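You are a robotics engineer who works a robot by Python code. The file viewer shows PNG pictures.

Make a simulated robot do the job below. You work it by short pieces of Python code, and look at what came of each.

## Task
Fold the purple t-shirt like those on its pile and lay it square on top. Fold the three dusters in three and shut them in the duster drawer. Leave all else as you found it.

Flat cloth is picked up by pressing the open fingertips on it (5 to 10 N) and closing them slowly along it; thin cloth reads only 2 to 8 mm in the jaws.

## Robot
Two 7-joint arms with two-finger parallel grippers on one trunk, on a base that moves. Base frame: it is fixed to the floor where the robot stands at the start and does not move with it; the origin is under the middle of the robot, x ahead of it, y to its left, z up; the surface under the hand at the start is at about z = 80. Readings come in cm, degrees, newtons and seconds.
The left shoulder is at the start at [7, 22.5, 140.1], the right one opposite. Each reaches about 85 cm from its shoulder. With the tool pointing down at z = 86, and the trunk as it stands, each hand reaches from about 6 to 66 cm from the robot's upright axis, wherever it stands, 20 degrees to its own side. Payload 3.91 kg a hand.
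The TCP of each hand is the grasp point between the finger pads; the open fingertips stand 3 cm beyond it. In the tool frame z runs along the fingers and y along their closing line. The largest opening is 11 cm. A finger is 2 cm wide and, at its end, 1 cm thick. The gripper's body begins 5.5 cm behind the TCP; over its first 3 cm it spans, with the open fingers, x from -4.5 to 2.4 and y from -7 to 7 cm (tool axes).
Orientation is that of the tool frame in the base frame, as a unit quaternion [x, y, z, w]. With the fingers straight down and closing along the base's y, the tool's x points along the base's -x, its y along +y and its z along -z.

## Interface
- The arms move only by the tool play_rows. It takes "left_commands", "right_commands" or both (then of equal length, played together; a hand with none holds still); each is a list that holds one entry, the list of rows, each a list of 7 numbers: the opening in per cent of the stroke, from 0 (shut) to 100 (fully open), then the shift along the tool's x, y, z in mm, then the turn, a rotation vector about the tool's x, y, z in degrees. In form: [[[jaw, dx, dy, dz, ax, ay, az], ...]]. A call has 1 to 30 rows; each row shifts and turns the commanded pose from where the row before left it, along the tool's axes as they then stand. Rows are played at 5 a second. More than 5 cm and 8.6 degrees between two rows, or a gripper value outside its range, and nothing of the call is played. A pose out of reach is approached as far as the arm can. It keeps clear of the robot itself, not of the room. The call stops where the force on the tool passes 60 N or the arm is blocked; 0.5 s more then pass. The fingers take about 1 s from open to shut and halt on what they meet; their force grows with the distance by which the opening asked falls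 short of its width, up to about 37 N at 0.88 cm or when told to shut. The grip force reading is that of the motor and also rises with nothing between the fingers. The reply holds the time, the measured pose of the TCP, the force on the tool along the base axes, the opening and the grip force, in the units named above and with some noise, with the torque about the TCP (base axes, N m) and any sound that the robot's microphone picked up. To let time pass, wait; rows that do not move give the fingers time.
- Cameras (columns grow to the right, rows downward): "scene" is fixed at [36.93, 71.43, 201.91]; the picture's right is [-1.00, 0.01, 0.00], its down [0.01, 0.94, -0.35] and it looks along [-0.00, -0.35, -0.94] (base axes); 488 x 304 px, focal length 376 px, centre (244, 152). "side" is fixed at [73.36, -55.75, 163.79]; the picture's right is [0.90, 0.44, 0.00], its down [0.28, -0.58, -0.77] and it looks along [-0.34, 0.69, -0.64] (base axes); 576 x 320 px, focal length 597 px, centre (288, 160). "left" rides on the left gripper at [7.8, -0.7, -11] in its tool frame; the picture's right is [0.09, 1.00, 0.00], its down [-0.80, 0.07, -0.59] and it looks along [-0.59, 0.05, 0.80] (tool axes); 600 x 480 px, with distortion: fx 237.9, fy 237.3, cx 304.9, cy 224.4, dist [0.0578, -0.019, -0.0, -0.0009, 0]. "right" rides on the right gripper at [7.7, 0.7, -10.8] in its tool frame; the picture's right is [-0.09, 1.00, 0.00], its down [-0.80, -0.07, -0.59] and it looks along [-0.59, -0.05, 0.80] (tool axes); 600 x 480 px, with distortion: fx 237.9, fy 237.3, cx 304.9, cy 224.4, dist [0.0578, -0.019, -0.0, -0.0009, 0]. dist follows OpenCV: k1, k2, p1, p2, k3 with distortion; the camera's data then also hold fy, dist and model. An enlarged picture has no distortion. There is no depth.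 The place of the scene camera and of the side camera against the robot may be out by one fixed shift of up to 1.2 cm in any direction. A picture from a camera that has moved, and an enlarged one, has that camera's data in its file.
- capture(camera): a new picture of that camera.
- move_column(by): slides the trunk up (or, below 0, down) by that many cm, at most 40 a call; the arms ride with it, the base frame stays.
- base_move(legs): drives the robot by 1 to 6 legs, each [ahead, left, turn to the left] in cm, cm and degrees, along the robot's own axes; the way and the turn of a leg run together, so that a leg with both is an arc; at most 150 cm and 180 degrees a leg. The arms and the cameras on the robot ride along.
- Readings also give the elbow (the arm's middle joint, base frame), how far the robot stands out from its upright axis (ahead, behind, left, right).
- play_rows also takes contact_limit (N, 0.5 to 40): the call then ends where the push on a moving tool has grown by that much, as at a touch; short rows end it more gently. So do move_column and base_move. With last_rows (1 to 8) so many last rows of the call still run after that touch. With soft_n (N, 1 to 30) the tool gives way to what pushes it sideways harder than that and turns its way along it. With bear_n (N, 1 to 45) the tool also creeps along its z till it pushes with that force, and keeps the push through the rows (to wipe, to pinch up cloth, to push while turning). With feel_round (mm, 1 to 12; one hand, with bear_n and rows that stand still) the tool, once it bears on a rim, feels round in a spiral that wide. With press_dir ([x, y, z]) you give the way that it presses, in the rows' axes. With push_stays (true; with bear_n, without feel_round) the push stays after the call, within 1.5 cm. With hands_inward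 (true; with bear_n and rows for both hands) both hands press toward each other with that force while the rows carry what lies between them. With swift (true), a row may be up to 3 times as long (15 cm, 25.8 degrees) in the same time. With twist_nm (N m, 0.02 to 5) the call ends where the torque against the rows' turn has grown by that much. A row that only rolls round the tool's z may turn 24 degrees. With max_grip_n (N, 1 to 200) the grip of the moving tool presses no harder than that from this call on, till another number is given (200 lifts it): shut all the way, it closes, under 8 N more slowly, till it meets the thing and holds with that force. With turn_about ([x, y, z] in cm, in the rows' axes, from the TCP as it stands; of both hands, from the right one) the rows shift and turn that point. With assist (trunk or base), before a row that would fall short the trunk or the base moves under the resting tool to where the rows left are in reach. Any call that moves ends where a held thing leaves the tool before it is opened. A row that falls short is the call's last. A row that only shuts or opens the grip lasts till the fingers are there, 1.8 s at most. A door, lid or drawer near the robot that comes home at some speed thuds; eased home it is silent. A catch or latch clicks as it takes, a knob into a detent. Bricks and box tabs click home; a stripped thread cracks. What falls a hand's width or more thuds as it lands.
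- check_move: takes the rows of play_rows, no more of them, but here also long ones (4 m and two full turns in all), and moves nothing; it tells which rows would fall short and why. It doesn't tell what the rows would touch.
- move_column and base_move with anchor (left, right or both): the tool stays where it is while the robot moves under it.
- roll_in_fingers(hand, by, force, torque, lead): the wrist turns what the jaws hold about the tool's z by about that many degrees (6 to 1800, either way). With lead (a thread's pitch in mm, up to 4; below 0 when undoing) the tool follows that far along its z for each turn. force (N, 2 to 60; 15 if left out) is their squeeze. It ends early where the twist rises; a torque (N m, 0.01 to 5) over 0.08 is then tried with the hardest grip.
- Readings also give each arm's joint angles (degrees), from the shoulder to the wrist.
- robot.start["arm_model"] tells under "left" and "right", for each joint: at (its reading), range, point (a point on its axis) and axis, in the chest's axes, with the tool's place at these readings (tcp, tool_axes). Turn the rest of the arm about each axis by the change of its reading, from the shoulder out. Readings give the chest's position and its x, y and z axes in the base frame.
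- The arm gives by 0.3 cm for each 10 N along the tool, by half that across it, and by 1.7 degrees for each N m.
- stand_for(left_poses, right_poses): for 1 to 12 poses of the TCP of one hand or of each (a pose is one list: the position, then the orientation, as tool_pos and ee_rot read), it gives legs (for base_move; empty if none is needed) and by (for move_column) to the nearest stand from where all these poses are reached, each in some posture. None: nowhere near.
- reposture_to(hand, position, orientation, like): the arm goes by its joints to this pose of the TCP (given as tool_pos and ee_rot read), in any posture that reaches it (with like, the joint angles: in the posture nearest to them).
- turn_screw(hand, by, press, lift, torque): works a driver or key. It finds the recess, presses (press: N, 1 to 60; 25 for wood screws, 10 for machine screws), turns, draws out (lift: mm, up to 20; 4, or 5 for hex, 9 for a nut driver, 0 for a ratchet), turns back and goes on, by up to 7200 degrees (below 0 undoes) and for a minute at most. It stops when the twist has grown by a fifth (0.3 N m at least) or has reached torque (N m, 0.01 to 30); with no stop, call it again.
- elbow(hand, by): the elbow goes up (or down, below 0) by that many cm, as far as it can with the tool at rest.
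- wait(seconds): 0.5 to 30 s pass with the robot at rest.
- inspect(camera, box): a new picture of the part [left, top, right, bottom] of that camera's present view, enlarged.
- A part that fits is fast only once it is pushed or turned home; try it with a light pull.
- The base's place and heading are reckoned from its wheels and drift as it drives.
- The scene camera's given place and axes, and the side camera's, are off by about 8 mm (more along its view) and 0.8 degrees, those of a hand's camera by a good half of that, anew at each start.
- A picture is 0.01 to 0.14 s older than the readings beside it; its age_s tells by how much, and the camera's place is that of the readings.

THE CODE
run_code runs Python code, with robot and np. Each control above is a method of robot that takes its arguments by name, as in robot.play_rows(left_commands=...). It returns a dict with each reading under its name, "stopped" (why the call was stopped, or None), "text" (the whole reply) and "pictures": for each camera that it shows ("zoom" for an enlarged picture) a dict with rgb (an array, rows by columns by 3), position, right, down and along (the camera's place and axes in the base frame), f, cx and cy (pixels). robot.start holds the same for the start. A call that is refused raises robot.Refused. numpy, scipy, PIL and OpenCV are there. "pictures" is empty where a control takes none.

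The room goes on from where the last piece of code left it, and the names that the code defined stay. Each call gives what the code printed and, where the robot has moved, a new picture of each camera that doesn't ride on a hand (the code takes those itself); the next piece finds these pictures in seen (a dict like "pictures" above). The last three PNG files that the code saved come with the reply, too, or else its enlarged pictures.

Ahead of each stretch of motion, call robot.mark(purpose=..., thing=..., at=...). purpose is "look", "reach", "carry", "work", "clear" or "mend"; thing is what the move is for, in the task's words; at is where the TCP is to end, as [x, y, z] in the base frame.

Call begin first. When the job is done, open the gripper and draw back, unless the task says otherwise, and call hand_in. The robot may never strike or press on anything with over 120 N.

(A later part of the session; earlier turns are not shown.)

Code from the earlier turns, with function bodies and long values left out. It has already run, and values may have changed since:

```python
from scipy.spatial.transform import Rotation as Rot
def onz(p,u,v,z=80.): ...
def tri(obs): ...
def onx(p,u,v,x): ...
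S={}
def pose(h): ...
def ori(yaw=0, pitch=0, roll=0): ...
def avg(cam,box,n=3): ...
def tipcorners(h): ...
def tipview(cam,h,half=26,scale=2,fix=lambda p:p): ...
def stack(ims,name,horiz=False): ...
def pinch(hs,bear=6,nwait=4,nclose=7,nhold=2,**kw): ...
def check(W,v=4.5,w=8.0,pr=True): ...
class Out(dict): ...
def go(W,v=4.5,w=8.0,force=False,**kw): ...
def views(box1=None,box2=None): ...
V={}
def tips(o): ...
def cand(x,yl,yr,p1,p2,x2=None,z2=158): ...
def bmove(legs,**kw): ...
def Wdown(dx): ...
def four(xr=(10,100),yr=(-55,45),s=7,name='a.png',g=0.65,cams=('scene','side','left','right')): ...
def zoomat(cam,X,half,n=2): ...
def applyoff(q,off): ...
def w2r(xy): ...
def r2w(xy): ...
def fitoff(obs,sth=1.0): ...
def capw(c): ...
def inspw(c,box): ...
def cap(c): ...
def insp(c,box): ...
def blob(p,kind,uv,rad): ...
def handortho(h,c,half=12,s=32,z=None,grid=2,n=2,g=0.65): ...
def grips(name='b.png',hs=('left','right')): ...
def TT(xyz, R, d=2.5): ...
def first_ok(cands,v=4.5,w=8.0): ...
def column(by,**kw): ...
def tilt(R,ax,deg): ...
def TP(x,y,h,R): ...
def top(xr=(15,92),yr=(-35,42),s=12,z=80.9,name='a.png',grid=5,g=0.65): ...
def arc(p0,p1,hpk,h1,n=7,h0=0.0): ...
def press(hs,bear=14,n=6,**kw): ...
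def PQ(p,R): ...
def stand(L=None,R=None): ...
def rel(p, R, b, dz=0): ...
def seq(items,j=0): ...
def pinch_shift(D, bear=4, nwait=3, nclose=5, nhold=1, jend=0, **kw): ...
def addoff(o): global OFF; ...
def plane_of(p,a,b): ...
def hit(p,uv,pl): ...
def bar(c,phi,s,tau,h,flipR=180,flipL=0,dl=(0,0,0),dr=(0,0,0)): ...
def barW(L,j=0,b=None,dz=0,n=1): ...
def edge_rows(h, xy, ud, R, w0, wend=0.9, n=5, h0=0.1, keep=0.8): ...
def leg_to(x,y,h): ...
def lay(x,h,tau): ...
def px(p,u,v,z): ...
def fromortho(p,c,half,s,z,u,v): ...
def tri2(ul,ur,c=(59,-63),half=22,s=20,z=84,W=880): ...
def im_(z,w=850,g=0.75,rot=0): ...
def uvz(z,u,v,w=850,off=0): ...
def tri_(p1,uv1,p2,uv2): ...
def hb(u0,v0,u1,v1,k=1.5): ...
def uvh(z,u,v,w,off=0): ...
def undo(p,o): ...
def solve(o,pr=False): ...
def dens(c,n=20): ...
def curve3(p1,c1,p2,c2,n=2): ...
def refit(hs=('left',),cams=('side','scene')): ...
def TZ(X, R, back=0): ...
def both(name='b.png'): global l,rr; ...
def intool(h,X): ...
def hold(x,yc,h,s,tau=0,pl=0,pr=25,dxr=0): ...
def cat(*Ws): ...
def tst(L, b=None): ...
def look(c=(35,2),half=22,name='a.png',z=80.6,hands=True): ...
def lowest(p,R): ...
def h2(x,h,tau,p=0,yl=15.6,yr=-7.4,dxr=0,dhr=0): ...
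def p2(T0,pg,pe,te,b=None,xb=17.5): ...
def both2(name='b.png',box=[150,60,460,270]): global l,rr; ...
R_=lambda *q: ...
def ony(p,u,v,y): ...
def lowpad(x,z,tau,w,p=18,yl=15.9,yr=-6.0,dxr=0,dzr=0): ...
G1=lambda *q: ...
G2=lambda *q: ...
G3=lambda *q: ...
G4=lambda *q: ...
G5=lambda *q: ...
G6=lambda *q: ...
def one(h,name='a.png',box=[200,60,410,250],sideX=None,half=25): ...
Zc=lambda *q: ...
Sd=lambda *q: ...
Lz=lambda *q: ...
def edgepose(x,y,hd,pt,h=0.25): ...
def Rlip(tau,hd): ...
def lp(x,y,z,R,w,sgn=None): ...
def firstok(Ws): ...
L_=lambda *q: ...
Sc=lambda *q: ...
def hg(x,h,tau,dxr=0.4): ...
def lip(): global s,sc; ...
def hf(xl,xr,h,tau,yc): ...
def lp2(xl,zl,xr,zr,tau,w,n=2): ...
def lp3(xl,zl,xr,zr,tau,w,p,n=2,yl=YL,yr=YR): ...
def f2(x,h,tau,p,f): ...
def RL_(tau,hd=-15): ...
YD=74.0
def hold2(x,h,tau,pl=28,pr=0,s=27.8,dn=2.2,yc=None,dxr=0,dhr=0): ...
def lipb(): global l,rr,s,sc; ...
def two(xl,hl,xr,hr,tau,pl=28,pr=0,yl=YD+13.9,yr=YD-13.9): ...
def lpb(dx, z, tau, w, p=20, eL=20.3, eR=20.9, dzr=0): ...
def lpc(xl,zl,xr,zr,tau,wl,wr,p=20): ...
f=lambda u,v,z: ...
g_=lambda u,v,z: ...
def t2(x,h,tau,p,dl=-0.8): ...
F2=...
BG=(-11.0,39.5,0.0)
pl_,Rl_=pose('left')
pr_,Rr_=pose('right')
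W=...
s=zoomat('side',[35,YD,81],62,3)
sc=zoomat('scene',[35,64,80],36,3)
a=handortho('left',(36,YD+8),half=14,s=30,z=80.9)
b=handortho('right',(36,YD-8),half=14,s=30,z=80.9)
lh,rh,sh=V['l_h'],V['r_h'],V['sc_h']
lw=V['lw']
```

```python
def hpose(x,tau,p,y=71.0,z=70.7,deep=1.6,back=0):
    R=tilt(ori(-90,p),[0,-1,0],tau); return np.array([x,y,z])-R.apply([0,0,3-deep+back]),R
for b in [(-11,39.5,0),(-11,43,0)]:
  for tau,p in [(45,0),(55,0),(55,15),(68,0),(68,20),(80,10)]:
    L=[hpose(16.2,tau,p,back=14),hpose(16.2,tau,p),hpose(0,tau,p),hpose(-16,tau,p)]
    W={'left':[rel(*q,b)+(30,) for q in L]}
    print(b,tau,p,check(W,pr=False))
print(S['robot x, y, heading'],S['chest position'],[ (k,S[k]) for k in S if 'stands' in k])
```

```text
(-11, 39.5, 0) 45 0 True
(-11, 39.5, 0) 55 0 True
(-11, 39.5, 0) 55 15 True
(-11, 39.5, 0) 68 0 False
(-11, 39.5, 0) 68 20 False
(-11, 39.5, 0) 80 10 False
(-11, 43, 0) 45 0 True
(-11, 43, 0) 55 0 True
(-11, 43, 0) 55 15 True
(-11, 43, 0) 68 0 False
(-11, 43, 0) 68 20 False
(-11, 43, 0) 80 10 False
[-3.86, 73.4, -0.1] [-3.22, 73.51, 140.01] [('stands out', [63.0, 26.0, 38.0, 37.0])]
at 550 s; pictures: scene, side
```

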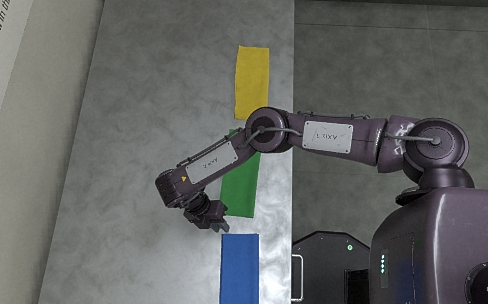

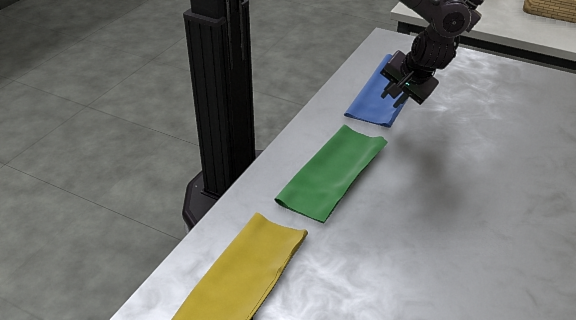

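```python
for x in (0,6,12):
    L=barW([hold(30,71,10,25,0,0,0)+((-11,71,0,0),),hold(x,71,6,25,0,0,0)+((-11,71,0,0),),hold(x,71,-14.2,25,0,0,0)+((-11,71,0,0),)],j=30)
    print(x,check(L,pr=False))
print('pick',check(barW([hold(38.8,39.5,0,25,0,0,0)+((-11,39.5,0,0),)],j=30),pr=False))
robot.mark(purpose='reach',thing='duster drawer',at=[35.8,56.1,90.4])
bmove([leg_to(*BG)])
im,zs,T=tipview('side','right',18,1); im2,zs2,T2=tipview('side','left',18,1); im3,zs3,T3=tipview('scene','left',14,1); im4,zs4,T4=tipview('scene','right',14,1)
stack([im,im2],'a.png',True); stack([im3,im4],'b.png',True)
```

```text
0 True
6 True
12 True
pick True
t=553.3 stopped=None
  l p=[35.88, 56.04, 90.51] z^=[-0.43, -0.31, -0.85] F=[-0.1, 0.2, 2.2] w=2.42 gf=0.2 J=[69.4, 19.6, -109.3, 46.2, -72.1, 31.6, 30.5]
  r p=[36.74, 24.73, 90.52] z^=[-0.43, 0.3, -0.85] F=[-3.0, -0.8, -0.2] w=2.4 gf=0.1 J=[69.8, 17.1, -110.7, 44.4, -71.3, 33.3, 31.8]
  base [-10.62, 39.15, 0.6] chest [-10.09, 39.13, 140.01]
side right [[[270.0, 93.0], [218.0, 159.0], [182.0, 131.0], [234.0, 65.0]], [[357.0, 161.0], [306.0, 228.0], [343.0, 256.0], [394.0, 189.0]]]
side left [[[317.0, 201.0], [334.0, 178.0], [365.0, 202.0], [348.0, 225.0]], [[241.0, 142.0], [259.0, 121.0], [229.0, 97.0], [210.0, 118.0]]]
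scene left [[[202.0, 118.0], [209.0, 190.0], [177.0, 191.0], [170.0, 120.0]], [[279.0, 114.0], [287.0, 187.0], [319.0, 185.0], [312.0, 113.0]]]
scene right [[[274.0, 172.0], [285.0, 121.0], [315.0, 116.0], [304.0, 167.0]], [[203.0, 183.0], [214.0, 133.0], [185.0, 138.0], [174.0, 188.0]]]
at 553 s; pictures: scene, side, a.png, b.png
```

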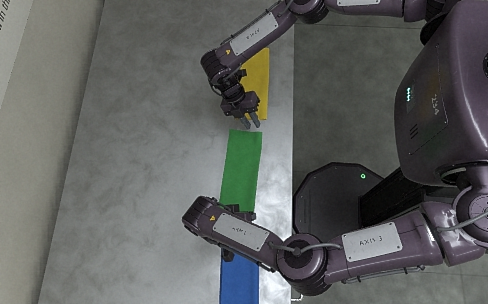

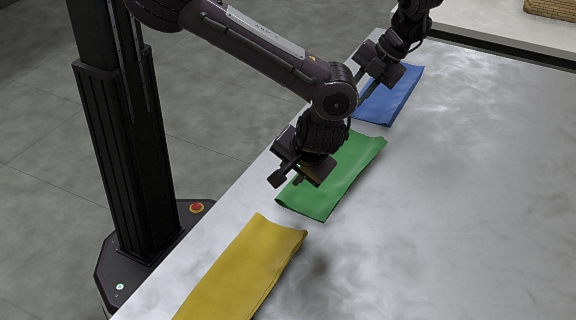

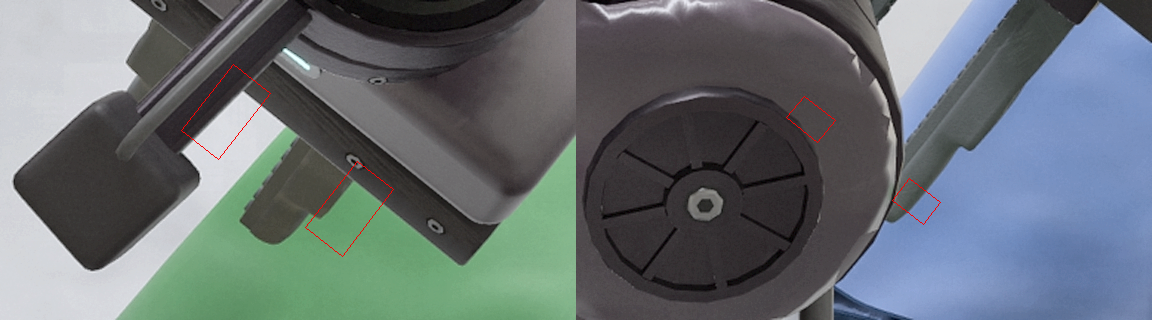

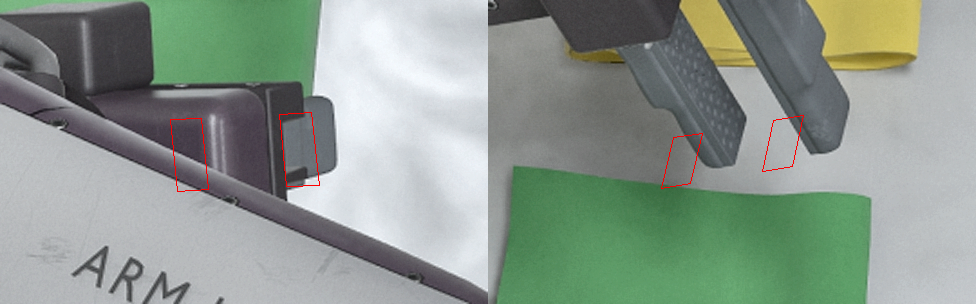

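```python
o=fitoff([(zs4,(246,166),T4[1][0]),(zs4,(258,118),T4[1][1]),(zs4,(348,150),T4[0][3]),(zs3,(338,170),T3[1][2]),(zs3,(331,96),T3[1][3]),(zs,(239,223),T[1][1]),(zs,(275,249),T[1][2])],sth=1.5)
def mv(X,o): X=np.array(X,float); return Rot.from_euler('z',o[2],degrees=True).apply(X)+[o[0],o[1],0]
addoff(o)
for X in [(16.2,71,70.7),(20.3,90,80.2),(20.5,59,80.2)]: print(mv(X,o).round(2))
I=top((12,52),(-15,76),s=12,z=80.5,name='a.png',grid=5)
```

```text
off [ 1.97 -0.33  1.5 ] res [0.04 0.03 0.09 0.04 0.04 0.02 0.09]
OFF [0.92 1.18 4.01]
[16.3  71.07 70.7 ]
[19.9  90.17 80.2 ]
[20.91 59.19 80.2 ]
at 553 s; pictures: a.png
```

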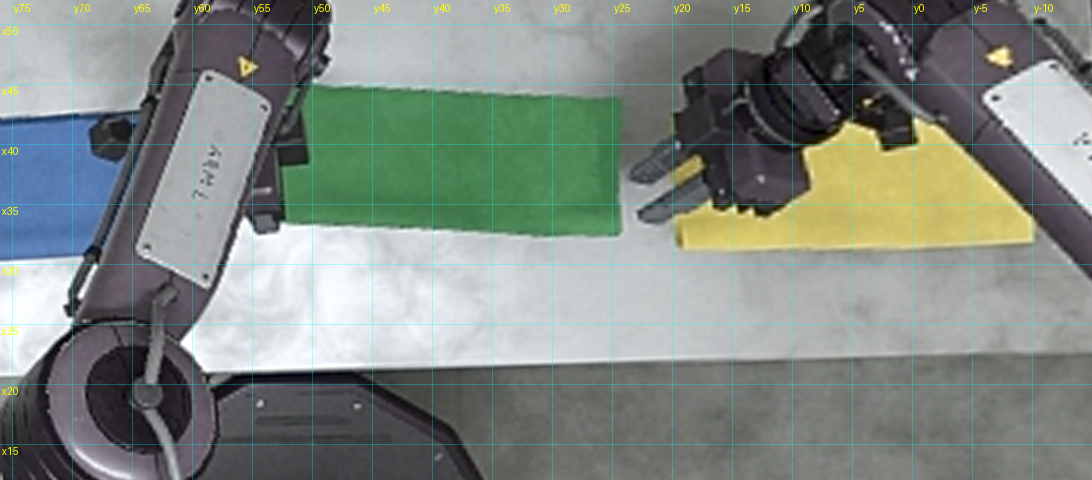

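```python
YAW=1.5
def hp(x,back=0,tau=55,p=10,y=71.0,z=70.7,deep=1.6):
    R=Rot.from_euler('z',YAW,degrees=True)*tilt(ori(-90,p),[0,-1,0],tau); return np.array([x,y,z])-R.apply([0,0,3-deep+back]),R
R1=tilt(ori(-90,14),[0,-1,0],12); R2_=tilt(ori(-90,11),[0,-1,0],45)
Rr0=ori(88)
W={'left':[(np.array([22,64,91.]),R1,28),(np.array([10.5,70.5,82.5]),R2_,30),hp(16.3,5)+(30,)],
   'right':[(TP(38.0,27.2,7,Rr0),Rr0,45),None,None]}
robot.mark(purpose='reach',thing='duster drawer',at=W['left'][-1][0].tolist())
go(W,v=3.5,w=8)
l=avg('left',[150,30,460,270],2); s=zoomat('side',[16,71,72],30,3); sc=zoomat('scene',[16,69,71],22,3)
stack([im_(l,850,0.6,180),im_(sc,850,0.6)],'a.png',True)
```

```text
t=557.3 stopped=None
  l p=[11.19, 72.08, 74.37] z^=[0.81, -0.15, -0.57] F=[-0.6, 1.0, 0.3] w=3.41 gf=0.0 J=[3.0, 42.7, -111.1, 55.8, 68.3, -8.9, -3.9]
  r p=[38.06, 27.25, 90.31] z^=[0.0, -0.0, -1.0] F=[-1.3, -0.4, 1.7] w=4.99 gf=0.1 J=[72.1, 23.9, -108.4, 74.5, -60.8, -9.4, 53.8]
  TEXT: left joints allow a turn about the tool's z of: [180.0, -300.0] | right joints allow a turn about the tool's z of: [300.0, -250.0]
at 557 s; pictures: scene, side, a.png
```

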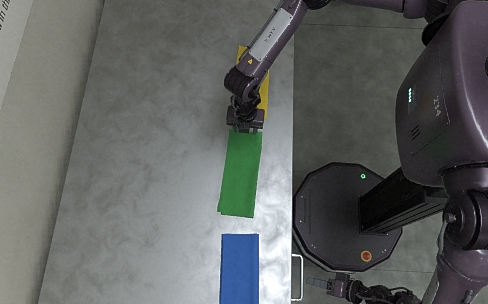

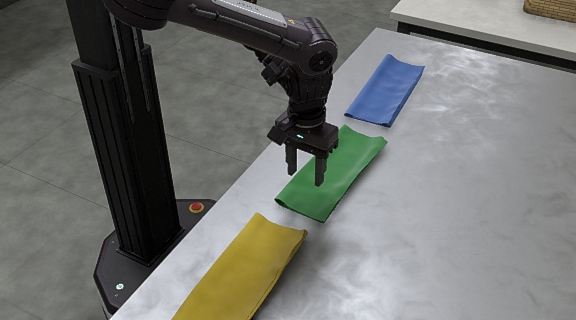

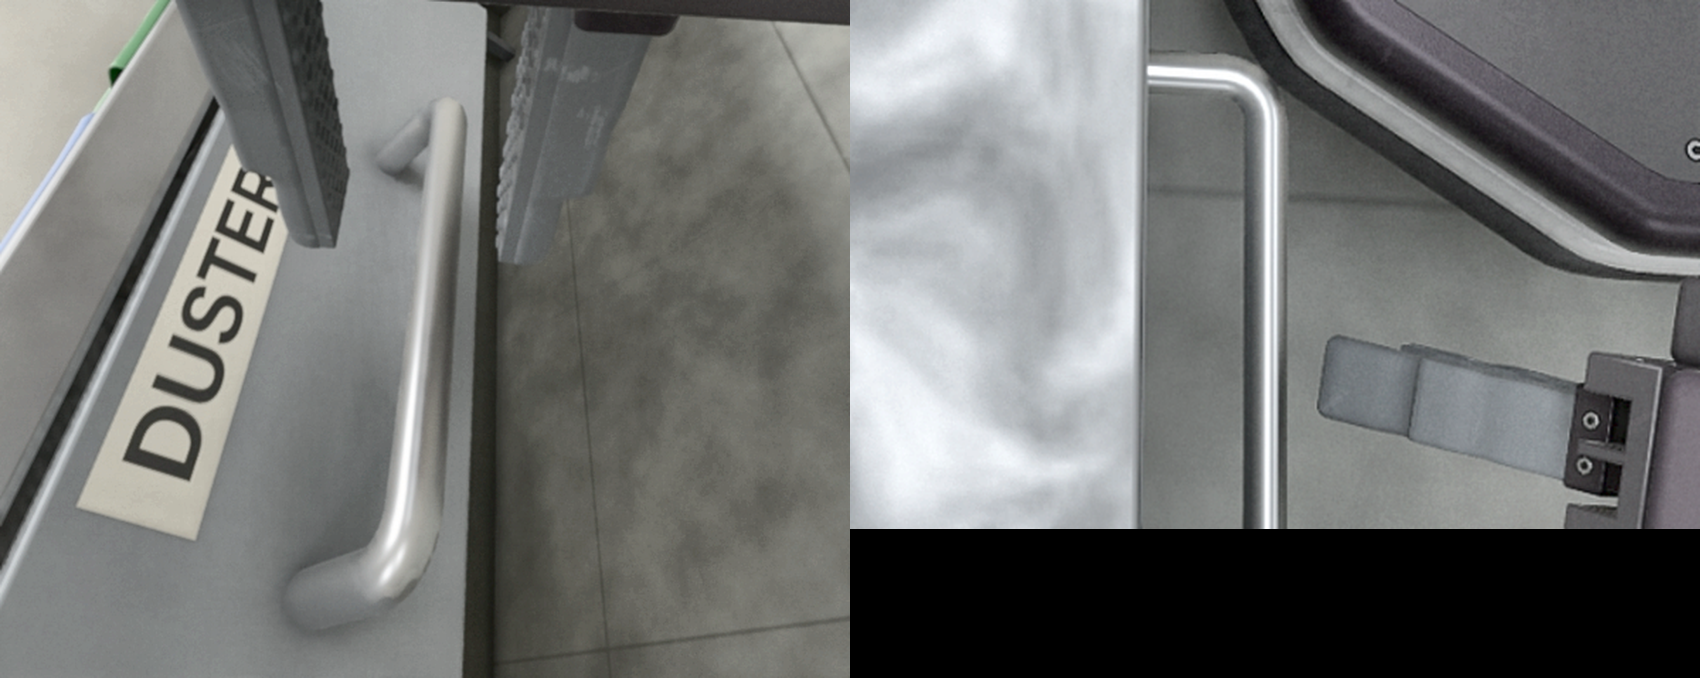

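```python
P=[]
for uv in [(446,160),(438,260),(428,370),(413,490)]:
    X=min((tri([(l,*uvh(l,*uv,850)),(sc,*uvz(sc,1265,v,850,850))]) for v in range(100,760,3)),key=lambda t:t[1][0])[0]; P.append(X); print(X.round(2),intool('left',X).round(2))
print('face',onz(sc,*uvz(sc,1146,300,850,850),z=76.6).round(2),'bar dia',np.linalg.norm(onz(sc,*uvz(sc,1243,300,850,850),z=70.7)-onz(sc,*uvz(sc,1287,300,850,850),z=70.7)).round(2))
```

```text
[16.28 66.39 70.39] [-4.62 -0.43  4.25]
[16.16 70.43 70.39] [-0.64 -0.43  3.53]
[16.07 73.77 70.41] [ 2.65 -0.41  2.93]
[16.02 76.55 70.52] [ 5.38 -0.3   2.4 ]
face [20.12 70.4  76.6 ] bar dia 1.21
at 557 s; pictures: none, as the robot has not moved
```

```python
a=hp(16.15,0,z=70.4,deep=2.0)
robot.mark(purpose='reach',thing='duster drawer',at=a[0].tolist())
go({'left':[a+(26,)]},v=2.0,contact_limit=12)
r=go({'left':[(None,None,0,2),(None,None,0,4)]},max_grip_n=30)
u=np.array([np.cos(np.radians(YAW)),np.sin(np.radians(YAW)),0]); p0,Rc=pose('left'); PH0=p0.copy(); RH=Rc
if 0.8<r['left_grip_width']<1.4:
    robot.mark(purpose='work',thing='duster drawer',at=(p0-30*u).tolist())
    r=go({'left':[(p0-3*u,Rc,0,4)]},v=1.0,contact_limit=35,soft_n=10)
sc=zoomat('scene',[14,62,72],50,2); s=zoomat('side',[14,65,72],70,2); stack([im_(sc,850,0.6),im_(s,850,0.6)],'a.png',True)
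```

```text
t=559.9 stopped=None
  l p=[15.35, 71.16, 70.98] z^=[0.81, -0.15, -0.57] F=[0.7, 1.4, 2.1] w=2.88 gf=0.1 J=[4.1, 34.8, -107.2, 42.8, 61.8, -6.3, 1.0]
  r p=[38.07, 27.21, 90.35] z^=[0.0, -0.0, -1.0] F=[-0.6, 0.1, 1.7] w=4.99 gf=0.0 J=[72.2, 23.9, -108.4, 74.6, -60.8, -9.4, 53.8]
  TEXT: left joints allow a turn about the tool's z of: [190.0, -360.0]
t=562.3 stopped=None
  l p=[15.37, 71.1, 71.05] z^=[0.81, -0.15, -0.56] F=[0.8, -0.1, 4.8] w=1.17 gf=29.9 J=[4.0, 34.6, -106.9, 42.5, 62.0, -6.1, 1.3]
  r p=[38.05, 27.18, 90.37] z^=[0.0, -0.0, -1.0] F=[-0.7, 0.2, 1.8] w=4.99 gf=0.0 J=[72.2, 23.9, -108.4, 74.5, -60.8, -9.4, 53.8]
  TEXT: left joints allow a turn about the tool's z of: [190.0, -360.0]
t=564.0 stopped=None
  l p=[12.5, 71.01, 71.04] z^=[0.81, -0.15, -0.56] F=[3.7, -0.2, 4.5] w=1.17 gf=30.3 J=[0.5, 33.8, -106.3, 41.2, 65.0, -5.6, 0.8]
  r p=[38.07, 27.16, 90.35] z^=[0.0, -0.0, -1.0] F=[-0.4, 0.6, 1.0] w=4.99 gf=0.0 J=[72.2, 23.9, -108.4, 74.5, -60.8, -9.4, 53.8]
  TEXT: left joints allow a turn about the tool's z of: [190.0, -360.0]
at 564 s; pictures: scene, side, a.png
```

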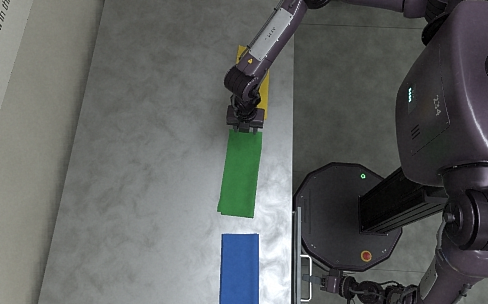

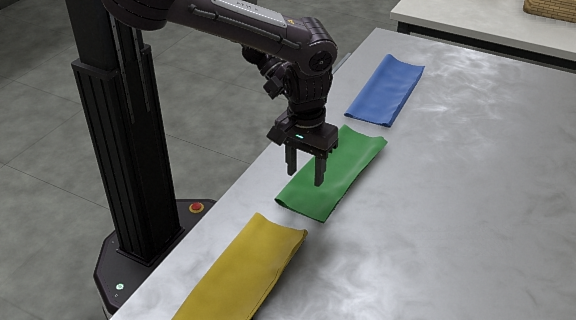

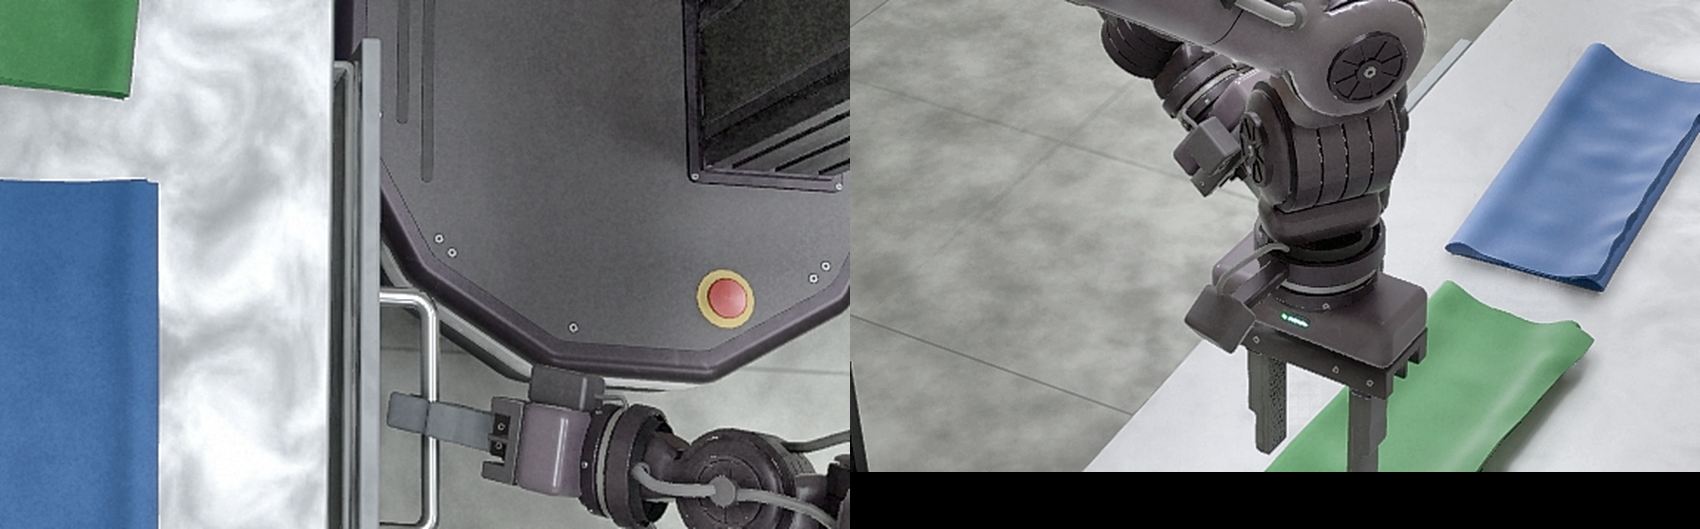

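```python
W={'left':[(PH0-22*u,RH,0)]}
robot.mark(purpose='work',thing='duster drawer',at=(PH0-30*u).tolist())
r=go(W,v=1.3,soft_n=10)
sc=zoomat('scene',[8,62,70],55,2); s=zoomat('side',[8,70,72],85,2); stack([im_(sc,850,0.6),im_(s,850,0.6)],'a.png',True)
l=avg('left',[0,0,600,300],2); im_(l,1000,0.6,180).save('b.png')
```

```text
t=567.5 stopped=None
  l p=[-6.67, 70.46, 71.05] z^=[0.81, -0.15, -0.56] F=[2.7, -0.7, 1.9] w=1.17 gf=30.1 J=[-27.2, 12.8, -48.9, 15.2, 64.5, 47.2, -14.5]
  r p=[38.05, 27.14, 90.35] z^=[0.0, -0.0, -1.0] F=[-0.6, -1.2, -1.5] w=4.99 gf=0.0 J=[72.4, 23.8, -108.6, 74.4, -60.7, -9.1, 53.8]
  TEXT: left joints allow a turn about the tool's z of: [150.0, -310.0]
at 567 s; pictures: scene, side, a.png, b.png
```

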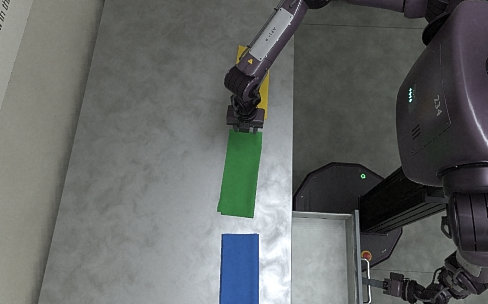

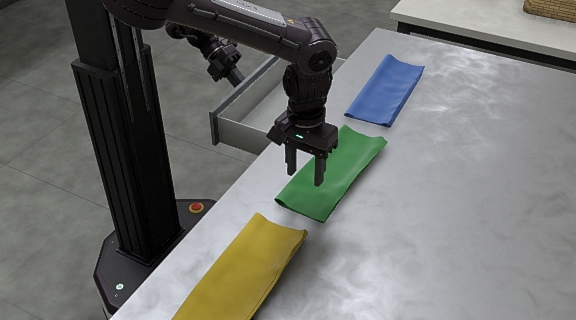

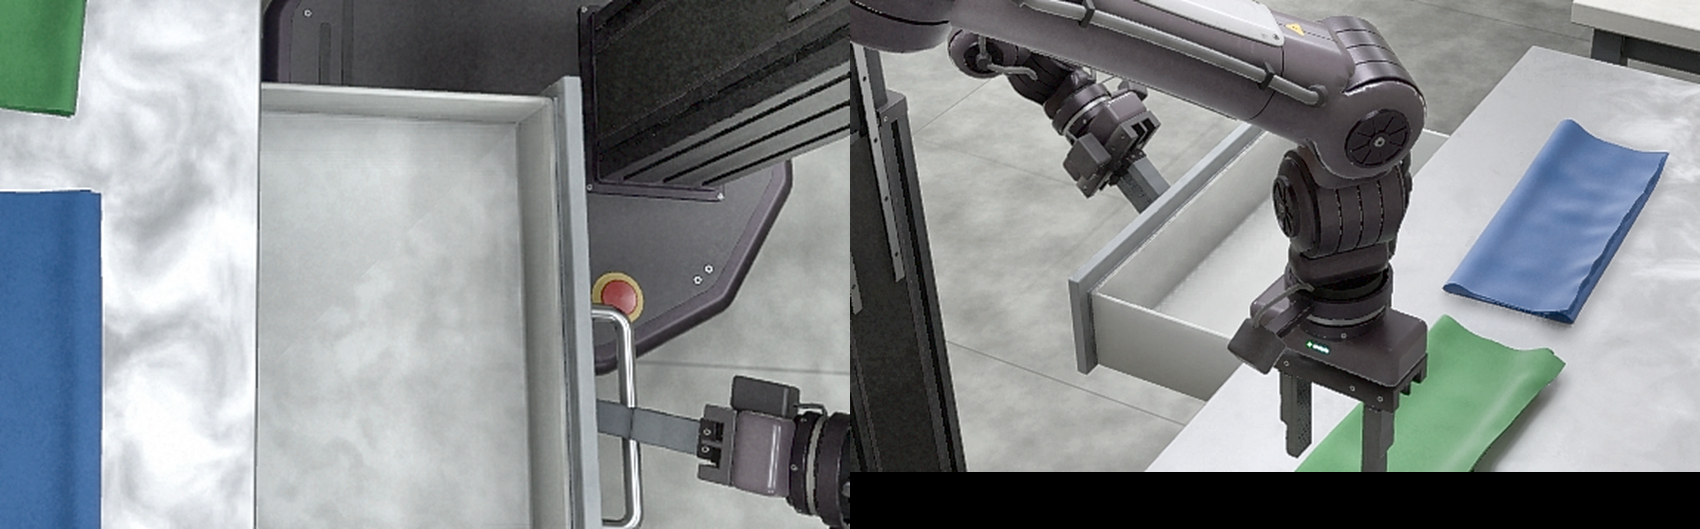

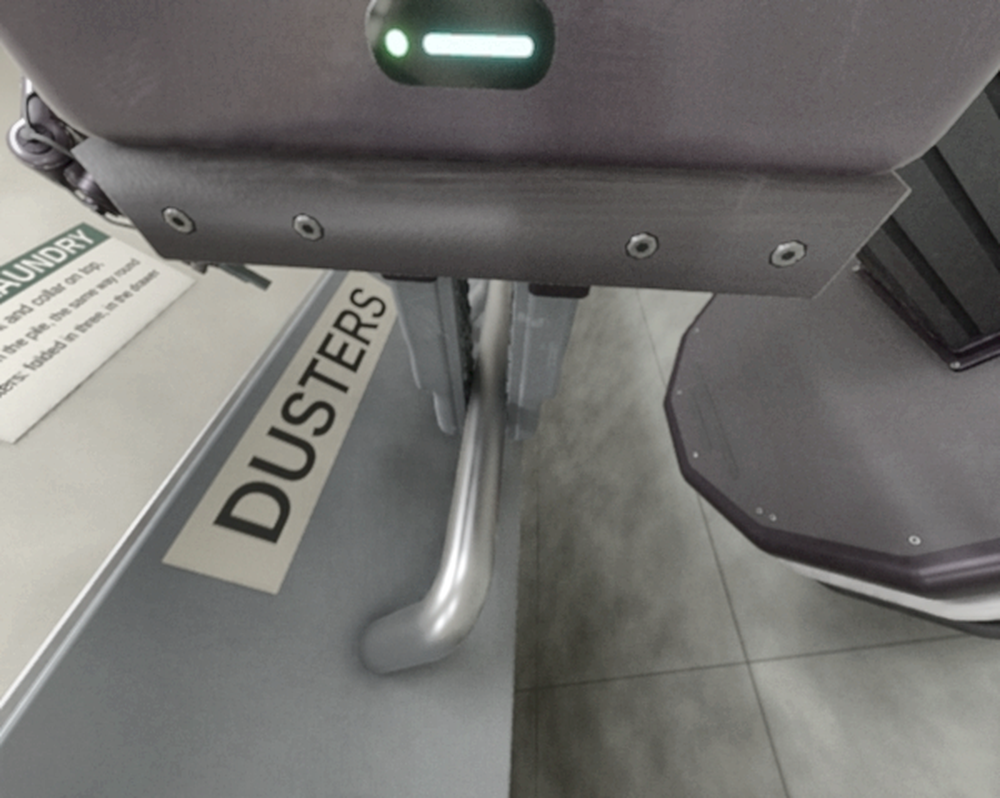

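```python
sc=zoomat('scene',[0,52,70],18,3); s=zoomat('side',[0,52,70],32,3); stack([im_(sc,850,0.6),im_(s,850,0.6)],'a.png',True)
for d in (28,31,34): print(d,check({'left':[(PH0-d*u,RH,0)]},pr=False))
print(S['chest position'],S['robot x, y, heading'])
```

```text
28 True
31 True
34 False
[-10.49, 39.24, 140.0] [-10.62, 39.15, 0.6]
at 567 s; pictures: scene, side, a.png
```

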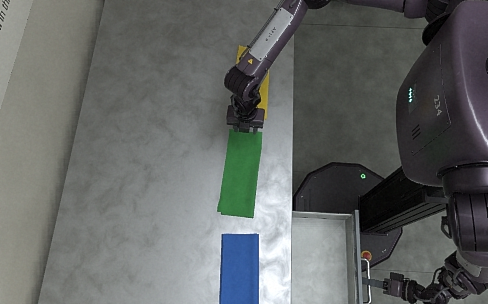

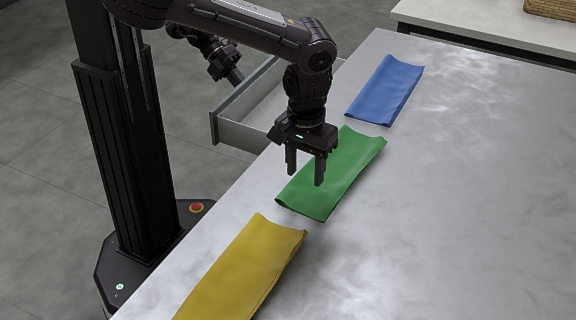

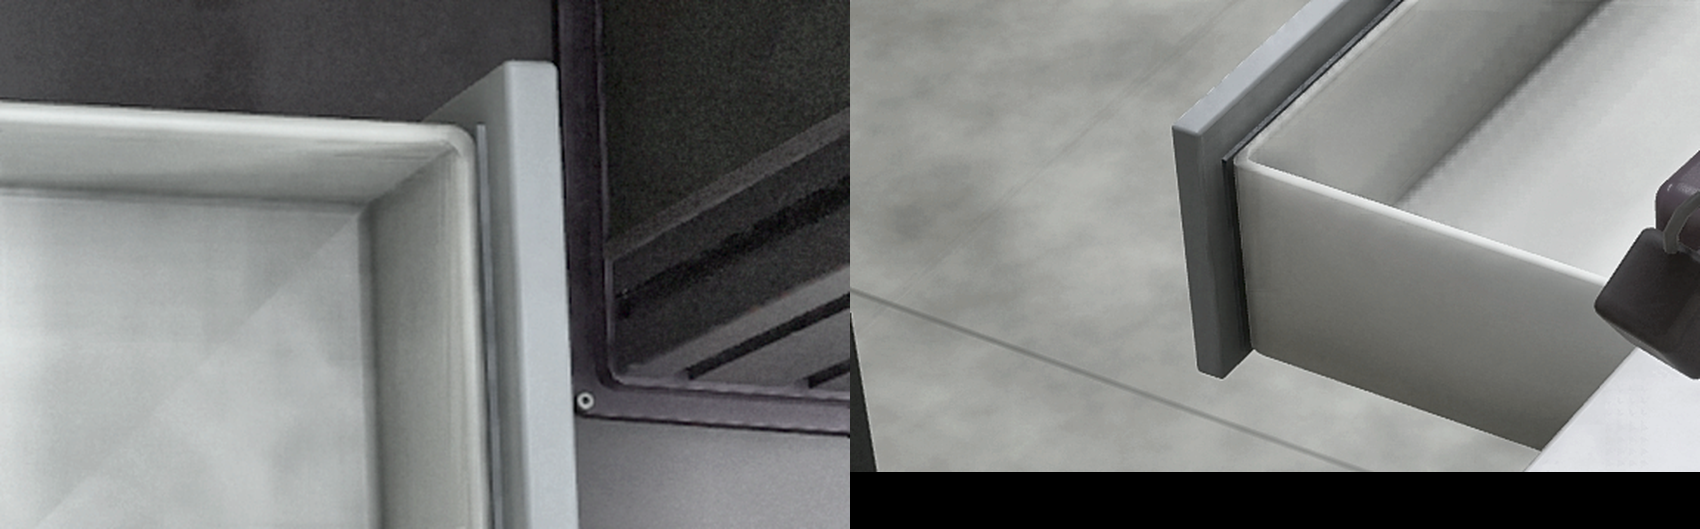

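```python
a_=lambda u,v: (sc,*uvz(sc,u,v,850)); b_=lambda u,v: (s,*uvz(s,u,v,850,850))
print('panel top outer',tri([a_(556,63),b_(1172,127)])); print('panel top inner',tri([a_(505,61),b_(1197,135)]))
Xw=tri([a_(450,143),b_(1251,160)])[0]; print('tub top inner',Xw.round(2))
for z in (66.5,66,65.5,65,64.5): print(z,onz(*a_(366,210),z=z).round(2),onz(*a_(380,520),z=z).round(2),onz(*b_(1400,203),z=z).round(2),onz(*b_(1590,12),z=z).round(2))
print('panel bottom',onx(*b_(1198,371),-1.4).round(2),'tub bottom',ony(*b_(1262,355),Xw[1]-0.5).round(2))
print('column base corner',onz(*a_(612,378),z=22).round(1),onz(*a_(612,378),z=26).round(1))
```

```text
panel top outer (array([-1.31742611, 48.3697975 , 76.48233088]), [np.float64(0.05103914811185533), np.float64(0.051039148111855226)])
panel top inner (array([-0.21376298, 48.38955885, 76.50272592]), [np.float64(0.0034322157863217414), np.float64(0.0034322157863114337)])
tub top inner [ 0.67 50.04 74.77]
66.5 [ 0.51 50.19 66.5 ] [ 0.27 57.57 66.5 ] [-0.05 59.87 66.5 ] [-0.66 74.47 66.5 ]
66 [ 0.39 50.1  66.  ] [ 0.14 57.5  66.  ] [-0.45 60.44 66.  ] [-1.07 75.11 66.  ]
65.5 [ 0.26 50.01 65.5 ] [ 0.02 57.44 65.5 ] [-0.86 61.   65.5 ] [-1.47 75.75 65.5 ]
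65 [ 0.14 49.92 65.  ] [-0.1  57.38 65.  ] [-1.26 61.57 65.  ] [-1.88 76.39 65.  ]
64.5 [ 0.02 49.83 64.5 ] [-0.23 57.31 64.5 ] [-1.66 62.13 64.5 ] [-2.28 77.03 64.5 ]
panel bottom [-1.4  48.65 65.57] tub bottom [ 0.86 49.54 66.58]
column base corner [-18.2  46.9  22. ] [-17.   47.5  26. ]
at 567 s; pictures: none, as the robot has not moved
```

```python
DOPEN=26
r=go({'left':[(PH0-DOPEN*u,RH,0,4)]},v=1.2,soft_n=10)
p0,Rc=pose('left'); Rl0=ori(-92)
Rm=tilt(ori(-90,6),[0,-1,0],38)
W={'left':[(p0,Rc,26,3),(p0-Rc.apply([0,0,3.5]),Rc,28,2),(np.array([-11.5,70,86.]),Rm,36)]}
W2={'left':[(np.array([12,61,93.]),tilt(ori(-91),[0,-1,0],14),45),(TP(39.2,51.6,7,Rl0),Rl0,45)]}
print(check(cat(W,W2),v=4))
robot.mark(purpose='clear',thing='duster drawer',at=W['left'][-1][0].tolist())
go(W,v=3.5)
robot.mark(purpose='reach',thing='green duster',at=W2['left'][-1][0].tolist())
go(W2,v=4.5)
a=handortho('left',(38,50),half=11,s=38,z=80.8); b=handortho('right',(38,28),half=11,s=38,z=80.8); stack([a,b],'b.png',True)
s=zoomat('side',[38,39,81],85,2); sc=zoomat('scene',[8,62,70],55,2); stack([im_(s,900,0.6),im_(sc,800,0.6)],'a.png',True)
print(S['left_elbow'],S['right_elbow'])
```

```text
t=568.7 stopped=None
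  l p=[-10.62, 70.35, 71.05] z^=[0.81, -0.15, -0.56] F=[4.1, -3.2, 0.9] w=1.17 gf=29.9 J=[-30.1, 10.0, -30.2, 14.5, 51.3, 63.5, -29.6]
  r p=[38.05, 27.13, 90.35] z^=[0.0, -0.0, -1.0] F=[-0.8, -1.6, -1.6] w=4.99 gf=0.1 J=[72.4, 23.8, -108.6, 74.4, -60.7, -9.1, 53.8]
  TEXT: left joints allow a turn about the tool's z of: [140.0, -290.0]
CHECK: every row is in reach
True
t=571.8 stopped=None
  l p=[-11.55, 70.07, 85.85] z^=[0.6, -0.1, -0.79] F=[0.6, 1.0, 1.7] w=3.96 gf=0.0 J=[-51.7, 60.1, -68.2, 96.3, 64.0, 2.1, -36.6]
  r p=[38.07, 27.24, 90.34] z^=[0.0, -0.0, -1.0] F=[-3.0, -1.6, 1.4] w=4.99 gf=0.0 J=[72.4, 23.8, -108.6, 74.4, -60.8, -9.1, 53.8]
  TEXT: left joints allow a turn about the tool's z of: [140.0, -210.0]
t=575.1 stopped=None
  l p=[39.2, 51.73, 90.68] z^=[0.01, -0.0, -1.0] F=[-0.2, 0.6, 0.5] w=4.97 gf=0.1 J=[45.1, 20.4, -58.0, 65.0, -79.3, -42.4, 25.4]
  r p=[38.0, 27.14, 90.36] z^=[0.01, -0.0, -1.0] F=[-3.3, -0.7, 0.5] w=4.99 gf=0.0 J=[72.4, 24.3, -108.6, 75.4, -60.7, -9.6, 54.2]
  TEXT: left joints allow a turn about the tool's z of: [240.0, -300.0]
[16.9, 70.9, 120.5] [23.2, 6.5, 130.9]
at 575 s; pictures: scene, side, b.png, a.png
```

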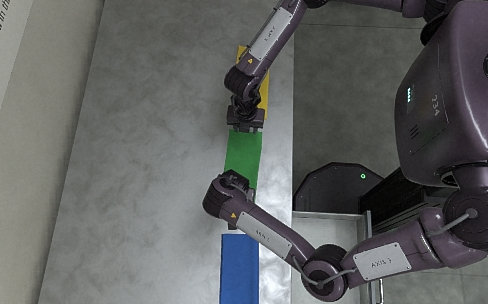

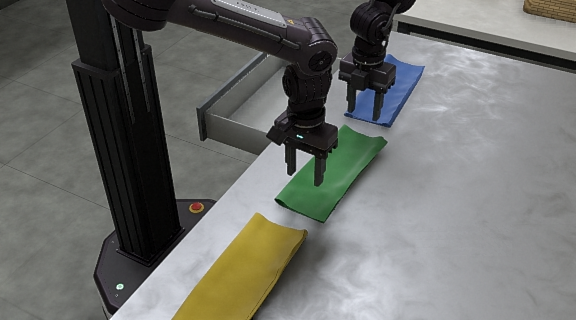

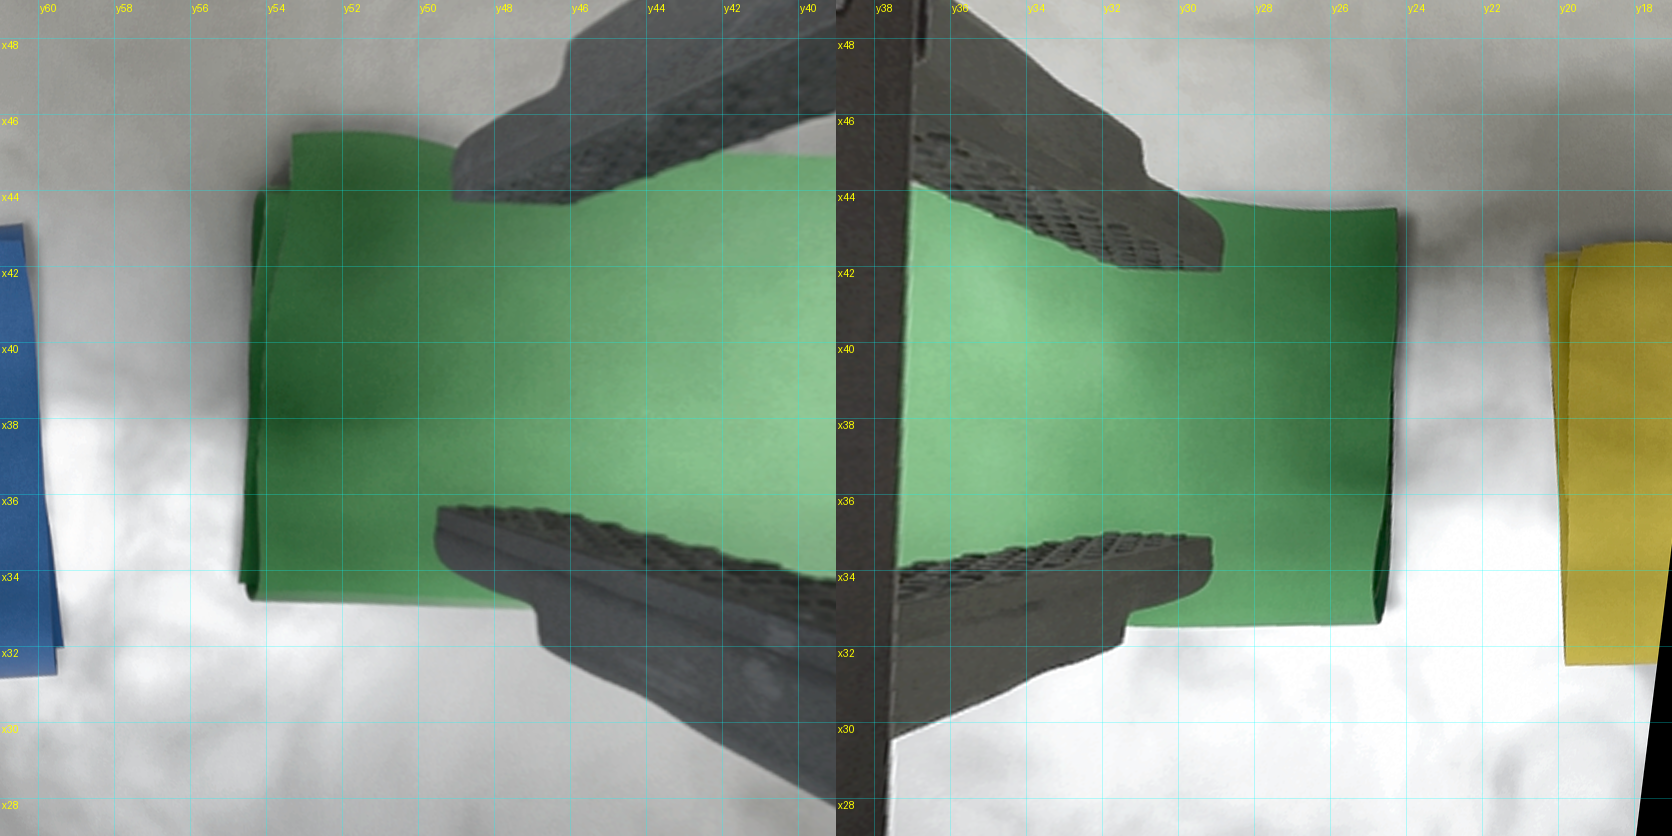

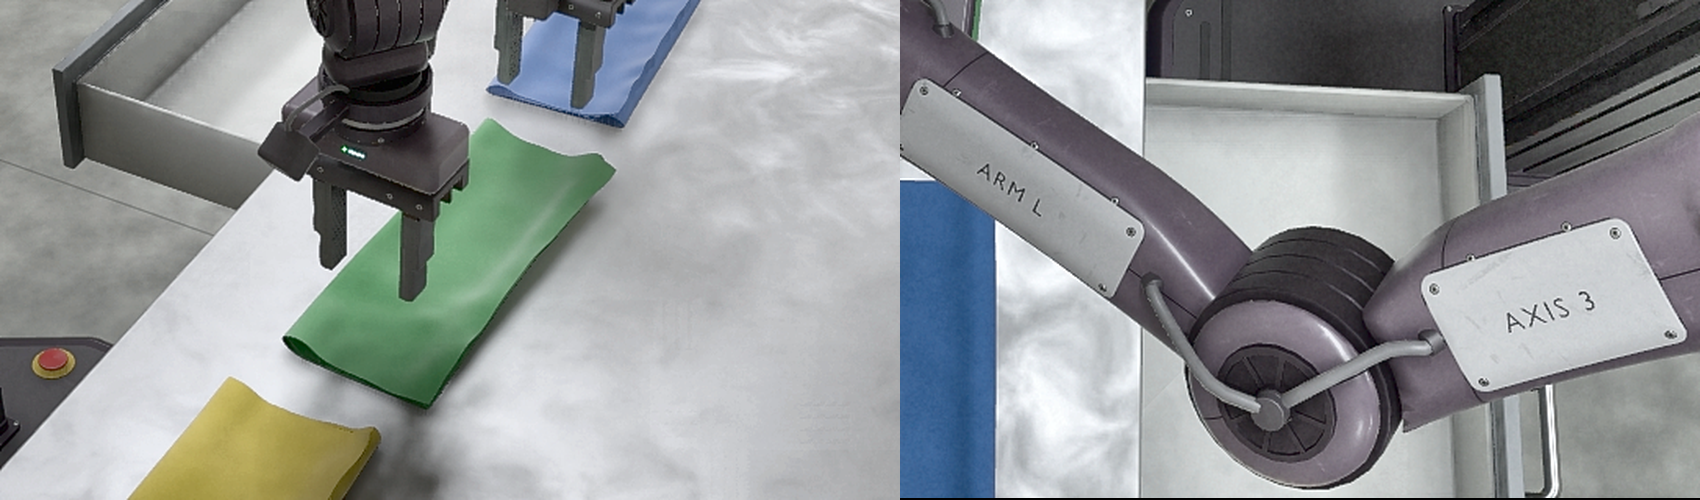

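```python
Rl0=ori(-92); Rr0=ori(88)
W={'left':[(TP(38.9,51.1,2.2,Rl0),Rl0,45),(TP(38.9,51.1,0.7,Rl0),Rl0,45,2)],'right':[(TP(38.2,27.7,2.2,Rr0),Rr0,45),(TP(38.2,27.7,0.7,Rr0),Rr0,45,2)]}
robot.mark(purpose='reach',thing='green duster',at=W['right'][-1][0].tolist())
go(W,v=2.0)
pinch(['left','right'],bear=7,nwait=4,nclose=6,nhold=4,max_grip_n=15)
both2('b.png',[150,10,460,260])
s=zoomat('side',[38,39,81],85,2); im_(s,1100,0.6).save('a.png')
```

```text
t=577.1 stopped=None
  l p=[38.99, 51.08, 83.97] z^=[0.0, 0.0, -1.0] F=[-0.2, 1.1, 2.2] w=4.97 gf=0.1 J=[42.9, 16.2, -62.6, 53.4, -65.4, -40.3, 14.1]
  r p=[38.29, 27.8, 84.01] z^=[-0.01, 0.0, -1.0] F=[-1.3, -1.8, 0.6] w=4.99 gf=0.1 J=[65.5, 17.3, -110.6, 61.2, -54.7, -7.9, 48.2]
  TEXT: left joints allow a turn about the tool's z of: [240.0, -270.0] | right joints allow a turn about the tool's z of: [270.0, -240.0]
t=581.9 stopped=stopped in row 9 (right hand): the held thing left the tool; the commanded pose is now the measured one
  l p=[39.08, 50.95, 83.51] z^=[0.0, 0.0, -1.0] F=[-0.7, -2.4, 4.2] w=1.1 gf=13.8 J=[43.0, 15.5, -62.8, 51.8, -64.5, -39.8, 13.0]
  r p=[38.32, 27.94, 83.39] z^=[-0.0, -0.0, -1.0] F=[-2.2, -1.9, 3.9] w=0.75 gf=1.3 J=[64.7, 16.3, -110.6, 59.5, -54.3, -7.8, 47.7]
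  TEXT: left joints allow a turn about the tool's z of: [240.0, -270.0] | right joints allow a turn about the tool's z of: [270.0, -240.0] | stopped in row 9 (right hand): the held thing left the tool; the commanded pose is now the measured one
at 582 s; pictures: scene, side, b.png, a.png
```

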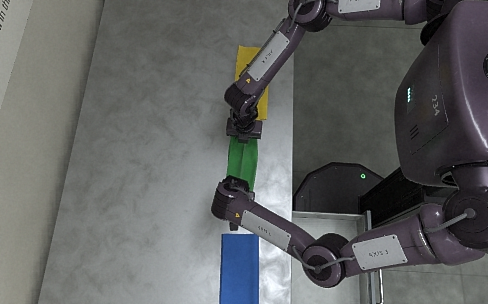

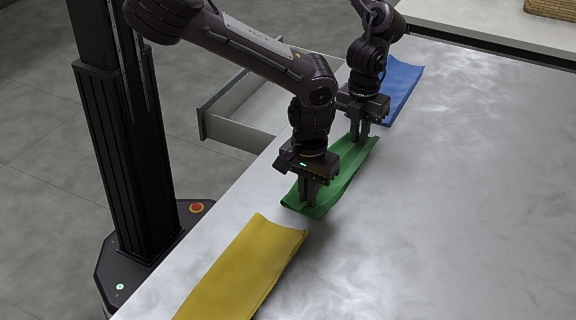

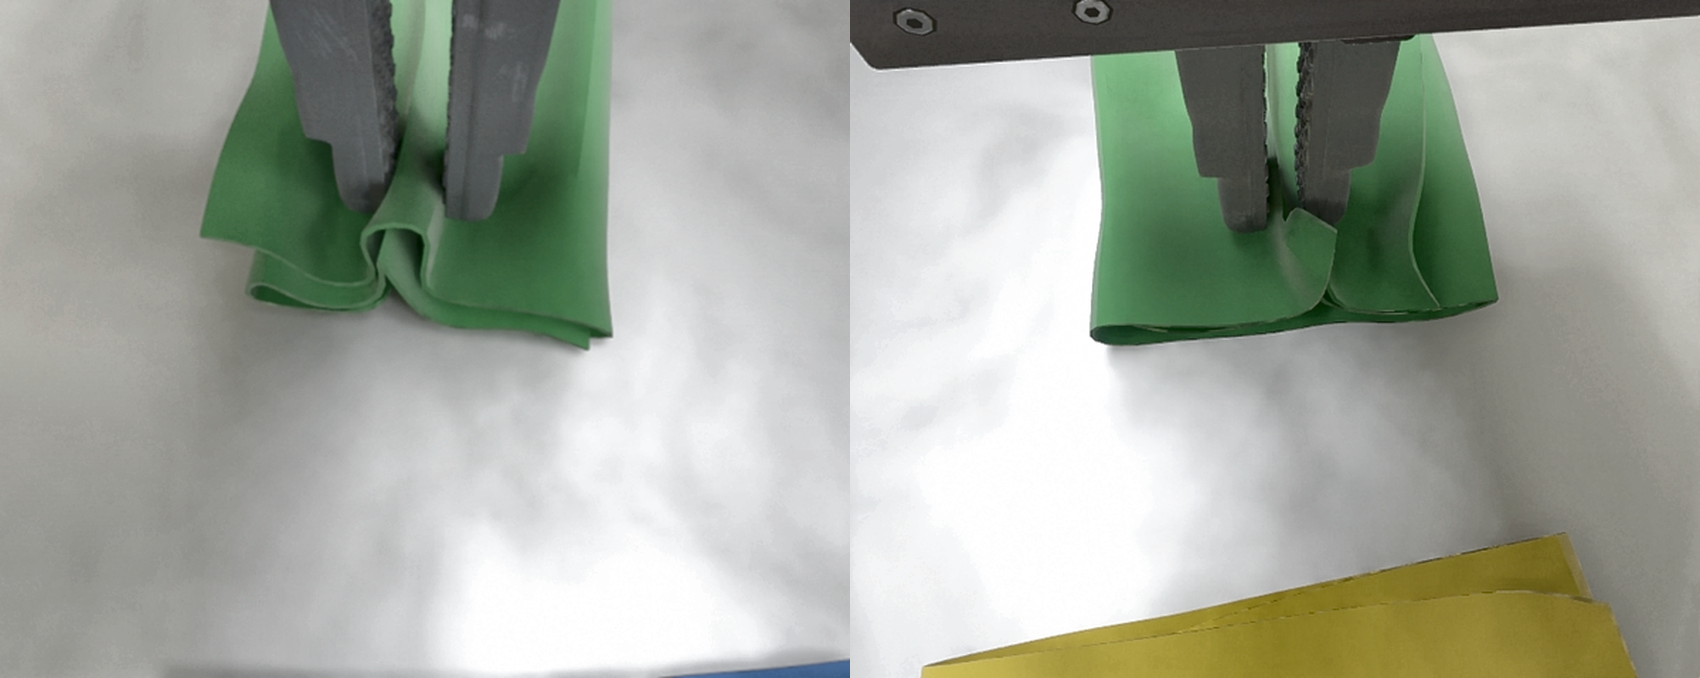

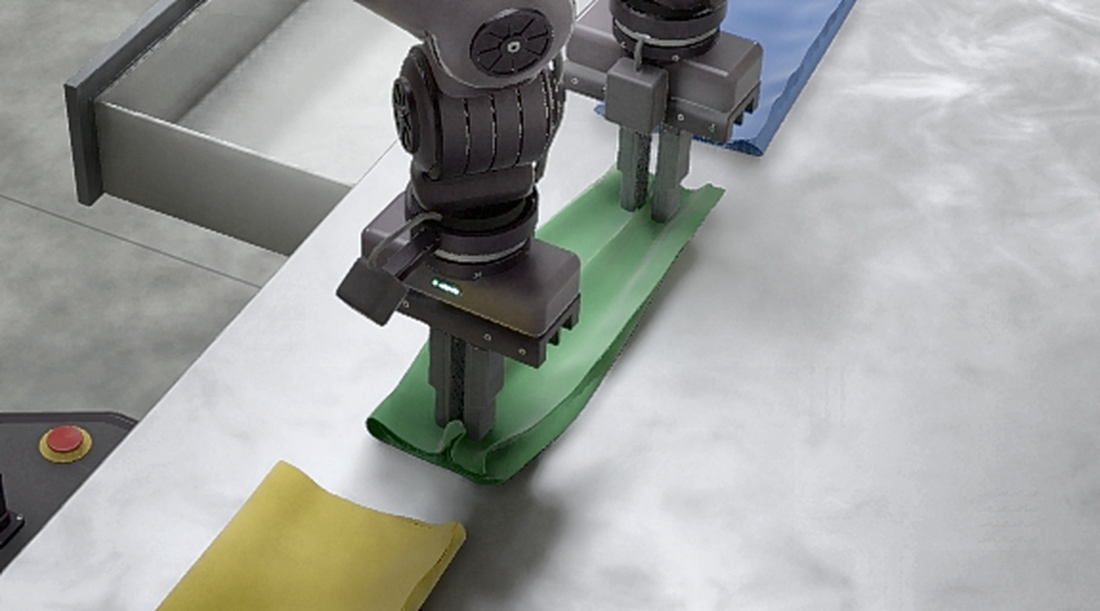

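```python
a=handortho('left',(38,52),half=8,s=52,z=80.7); b=handortho('right',(38,27),half=8,s=52,z=80.7); stack([a,b],'b.png',True)
s=zoomat('side',[38,27,81],38,3); sc=zoomat('scene',[38,38,81],36,3); stack([im_(s,950,0.55),im_(sc,750,0.55)],'a.png',True)
```

```text
at 582 s; pictures: b.png, a.png
```

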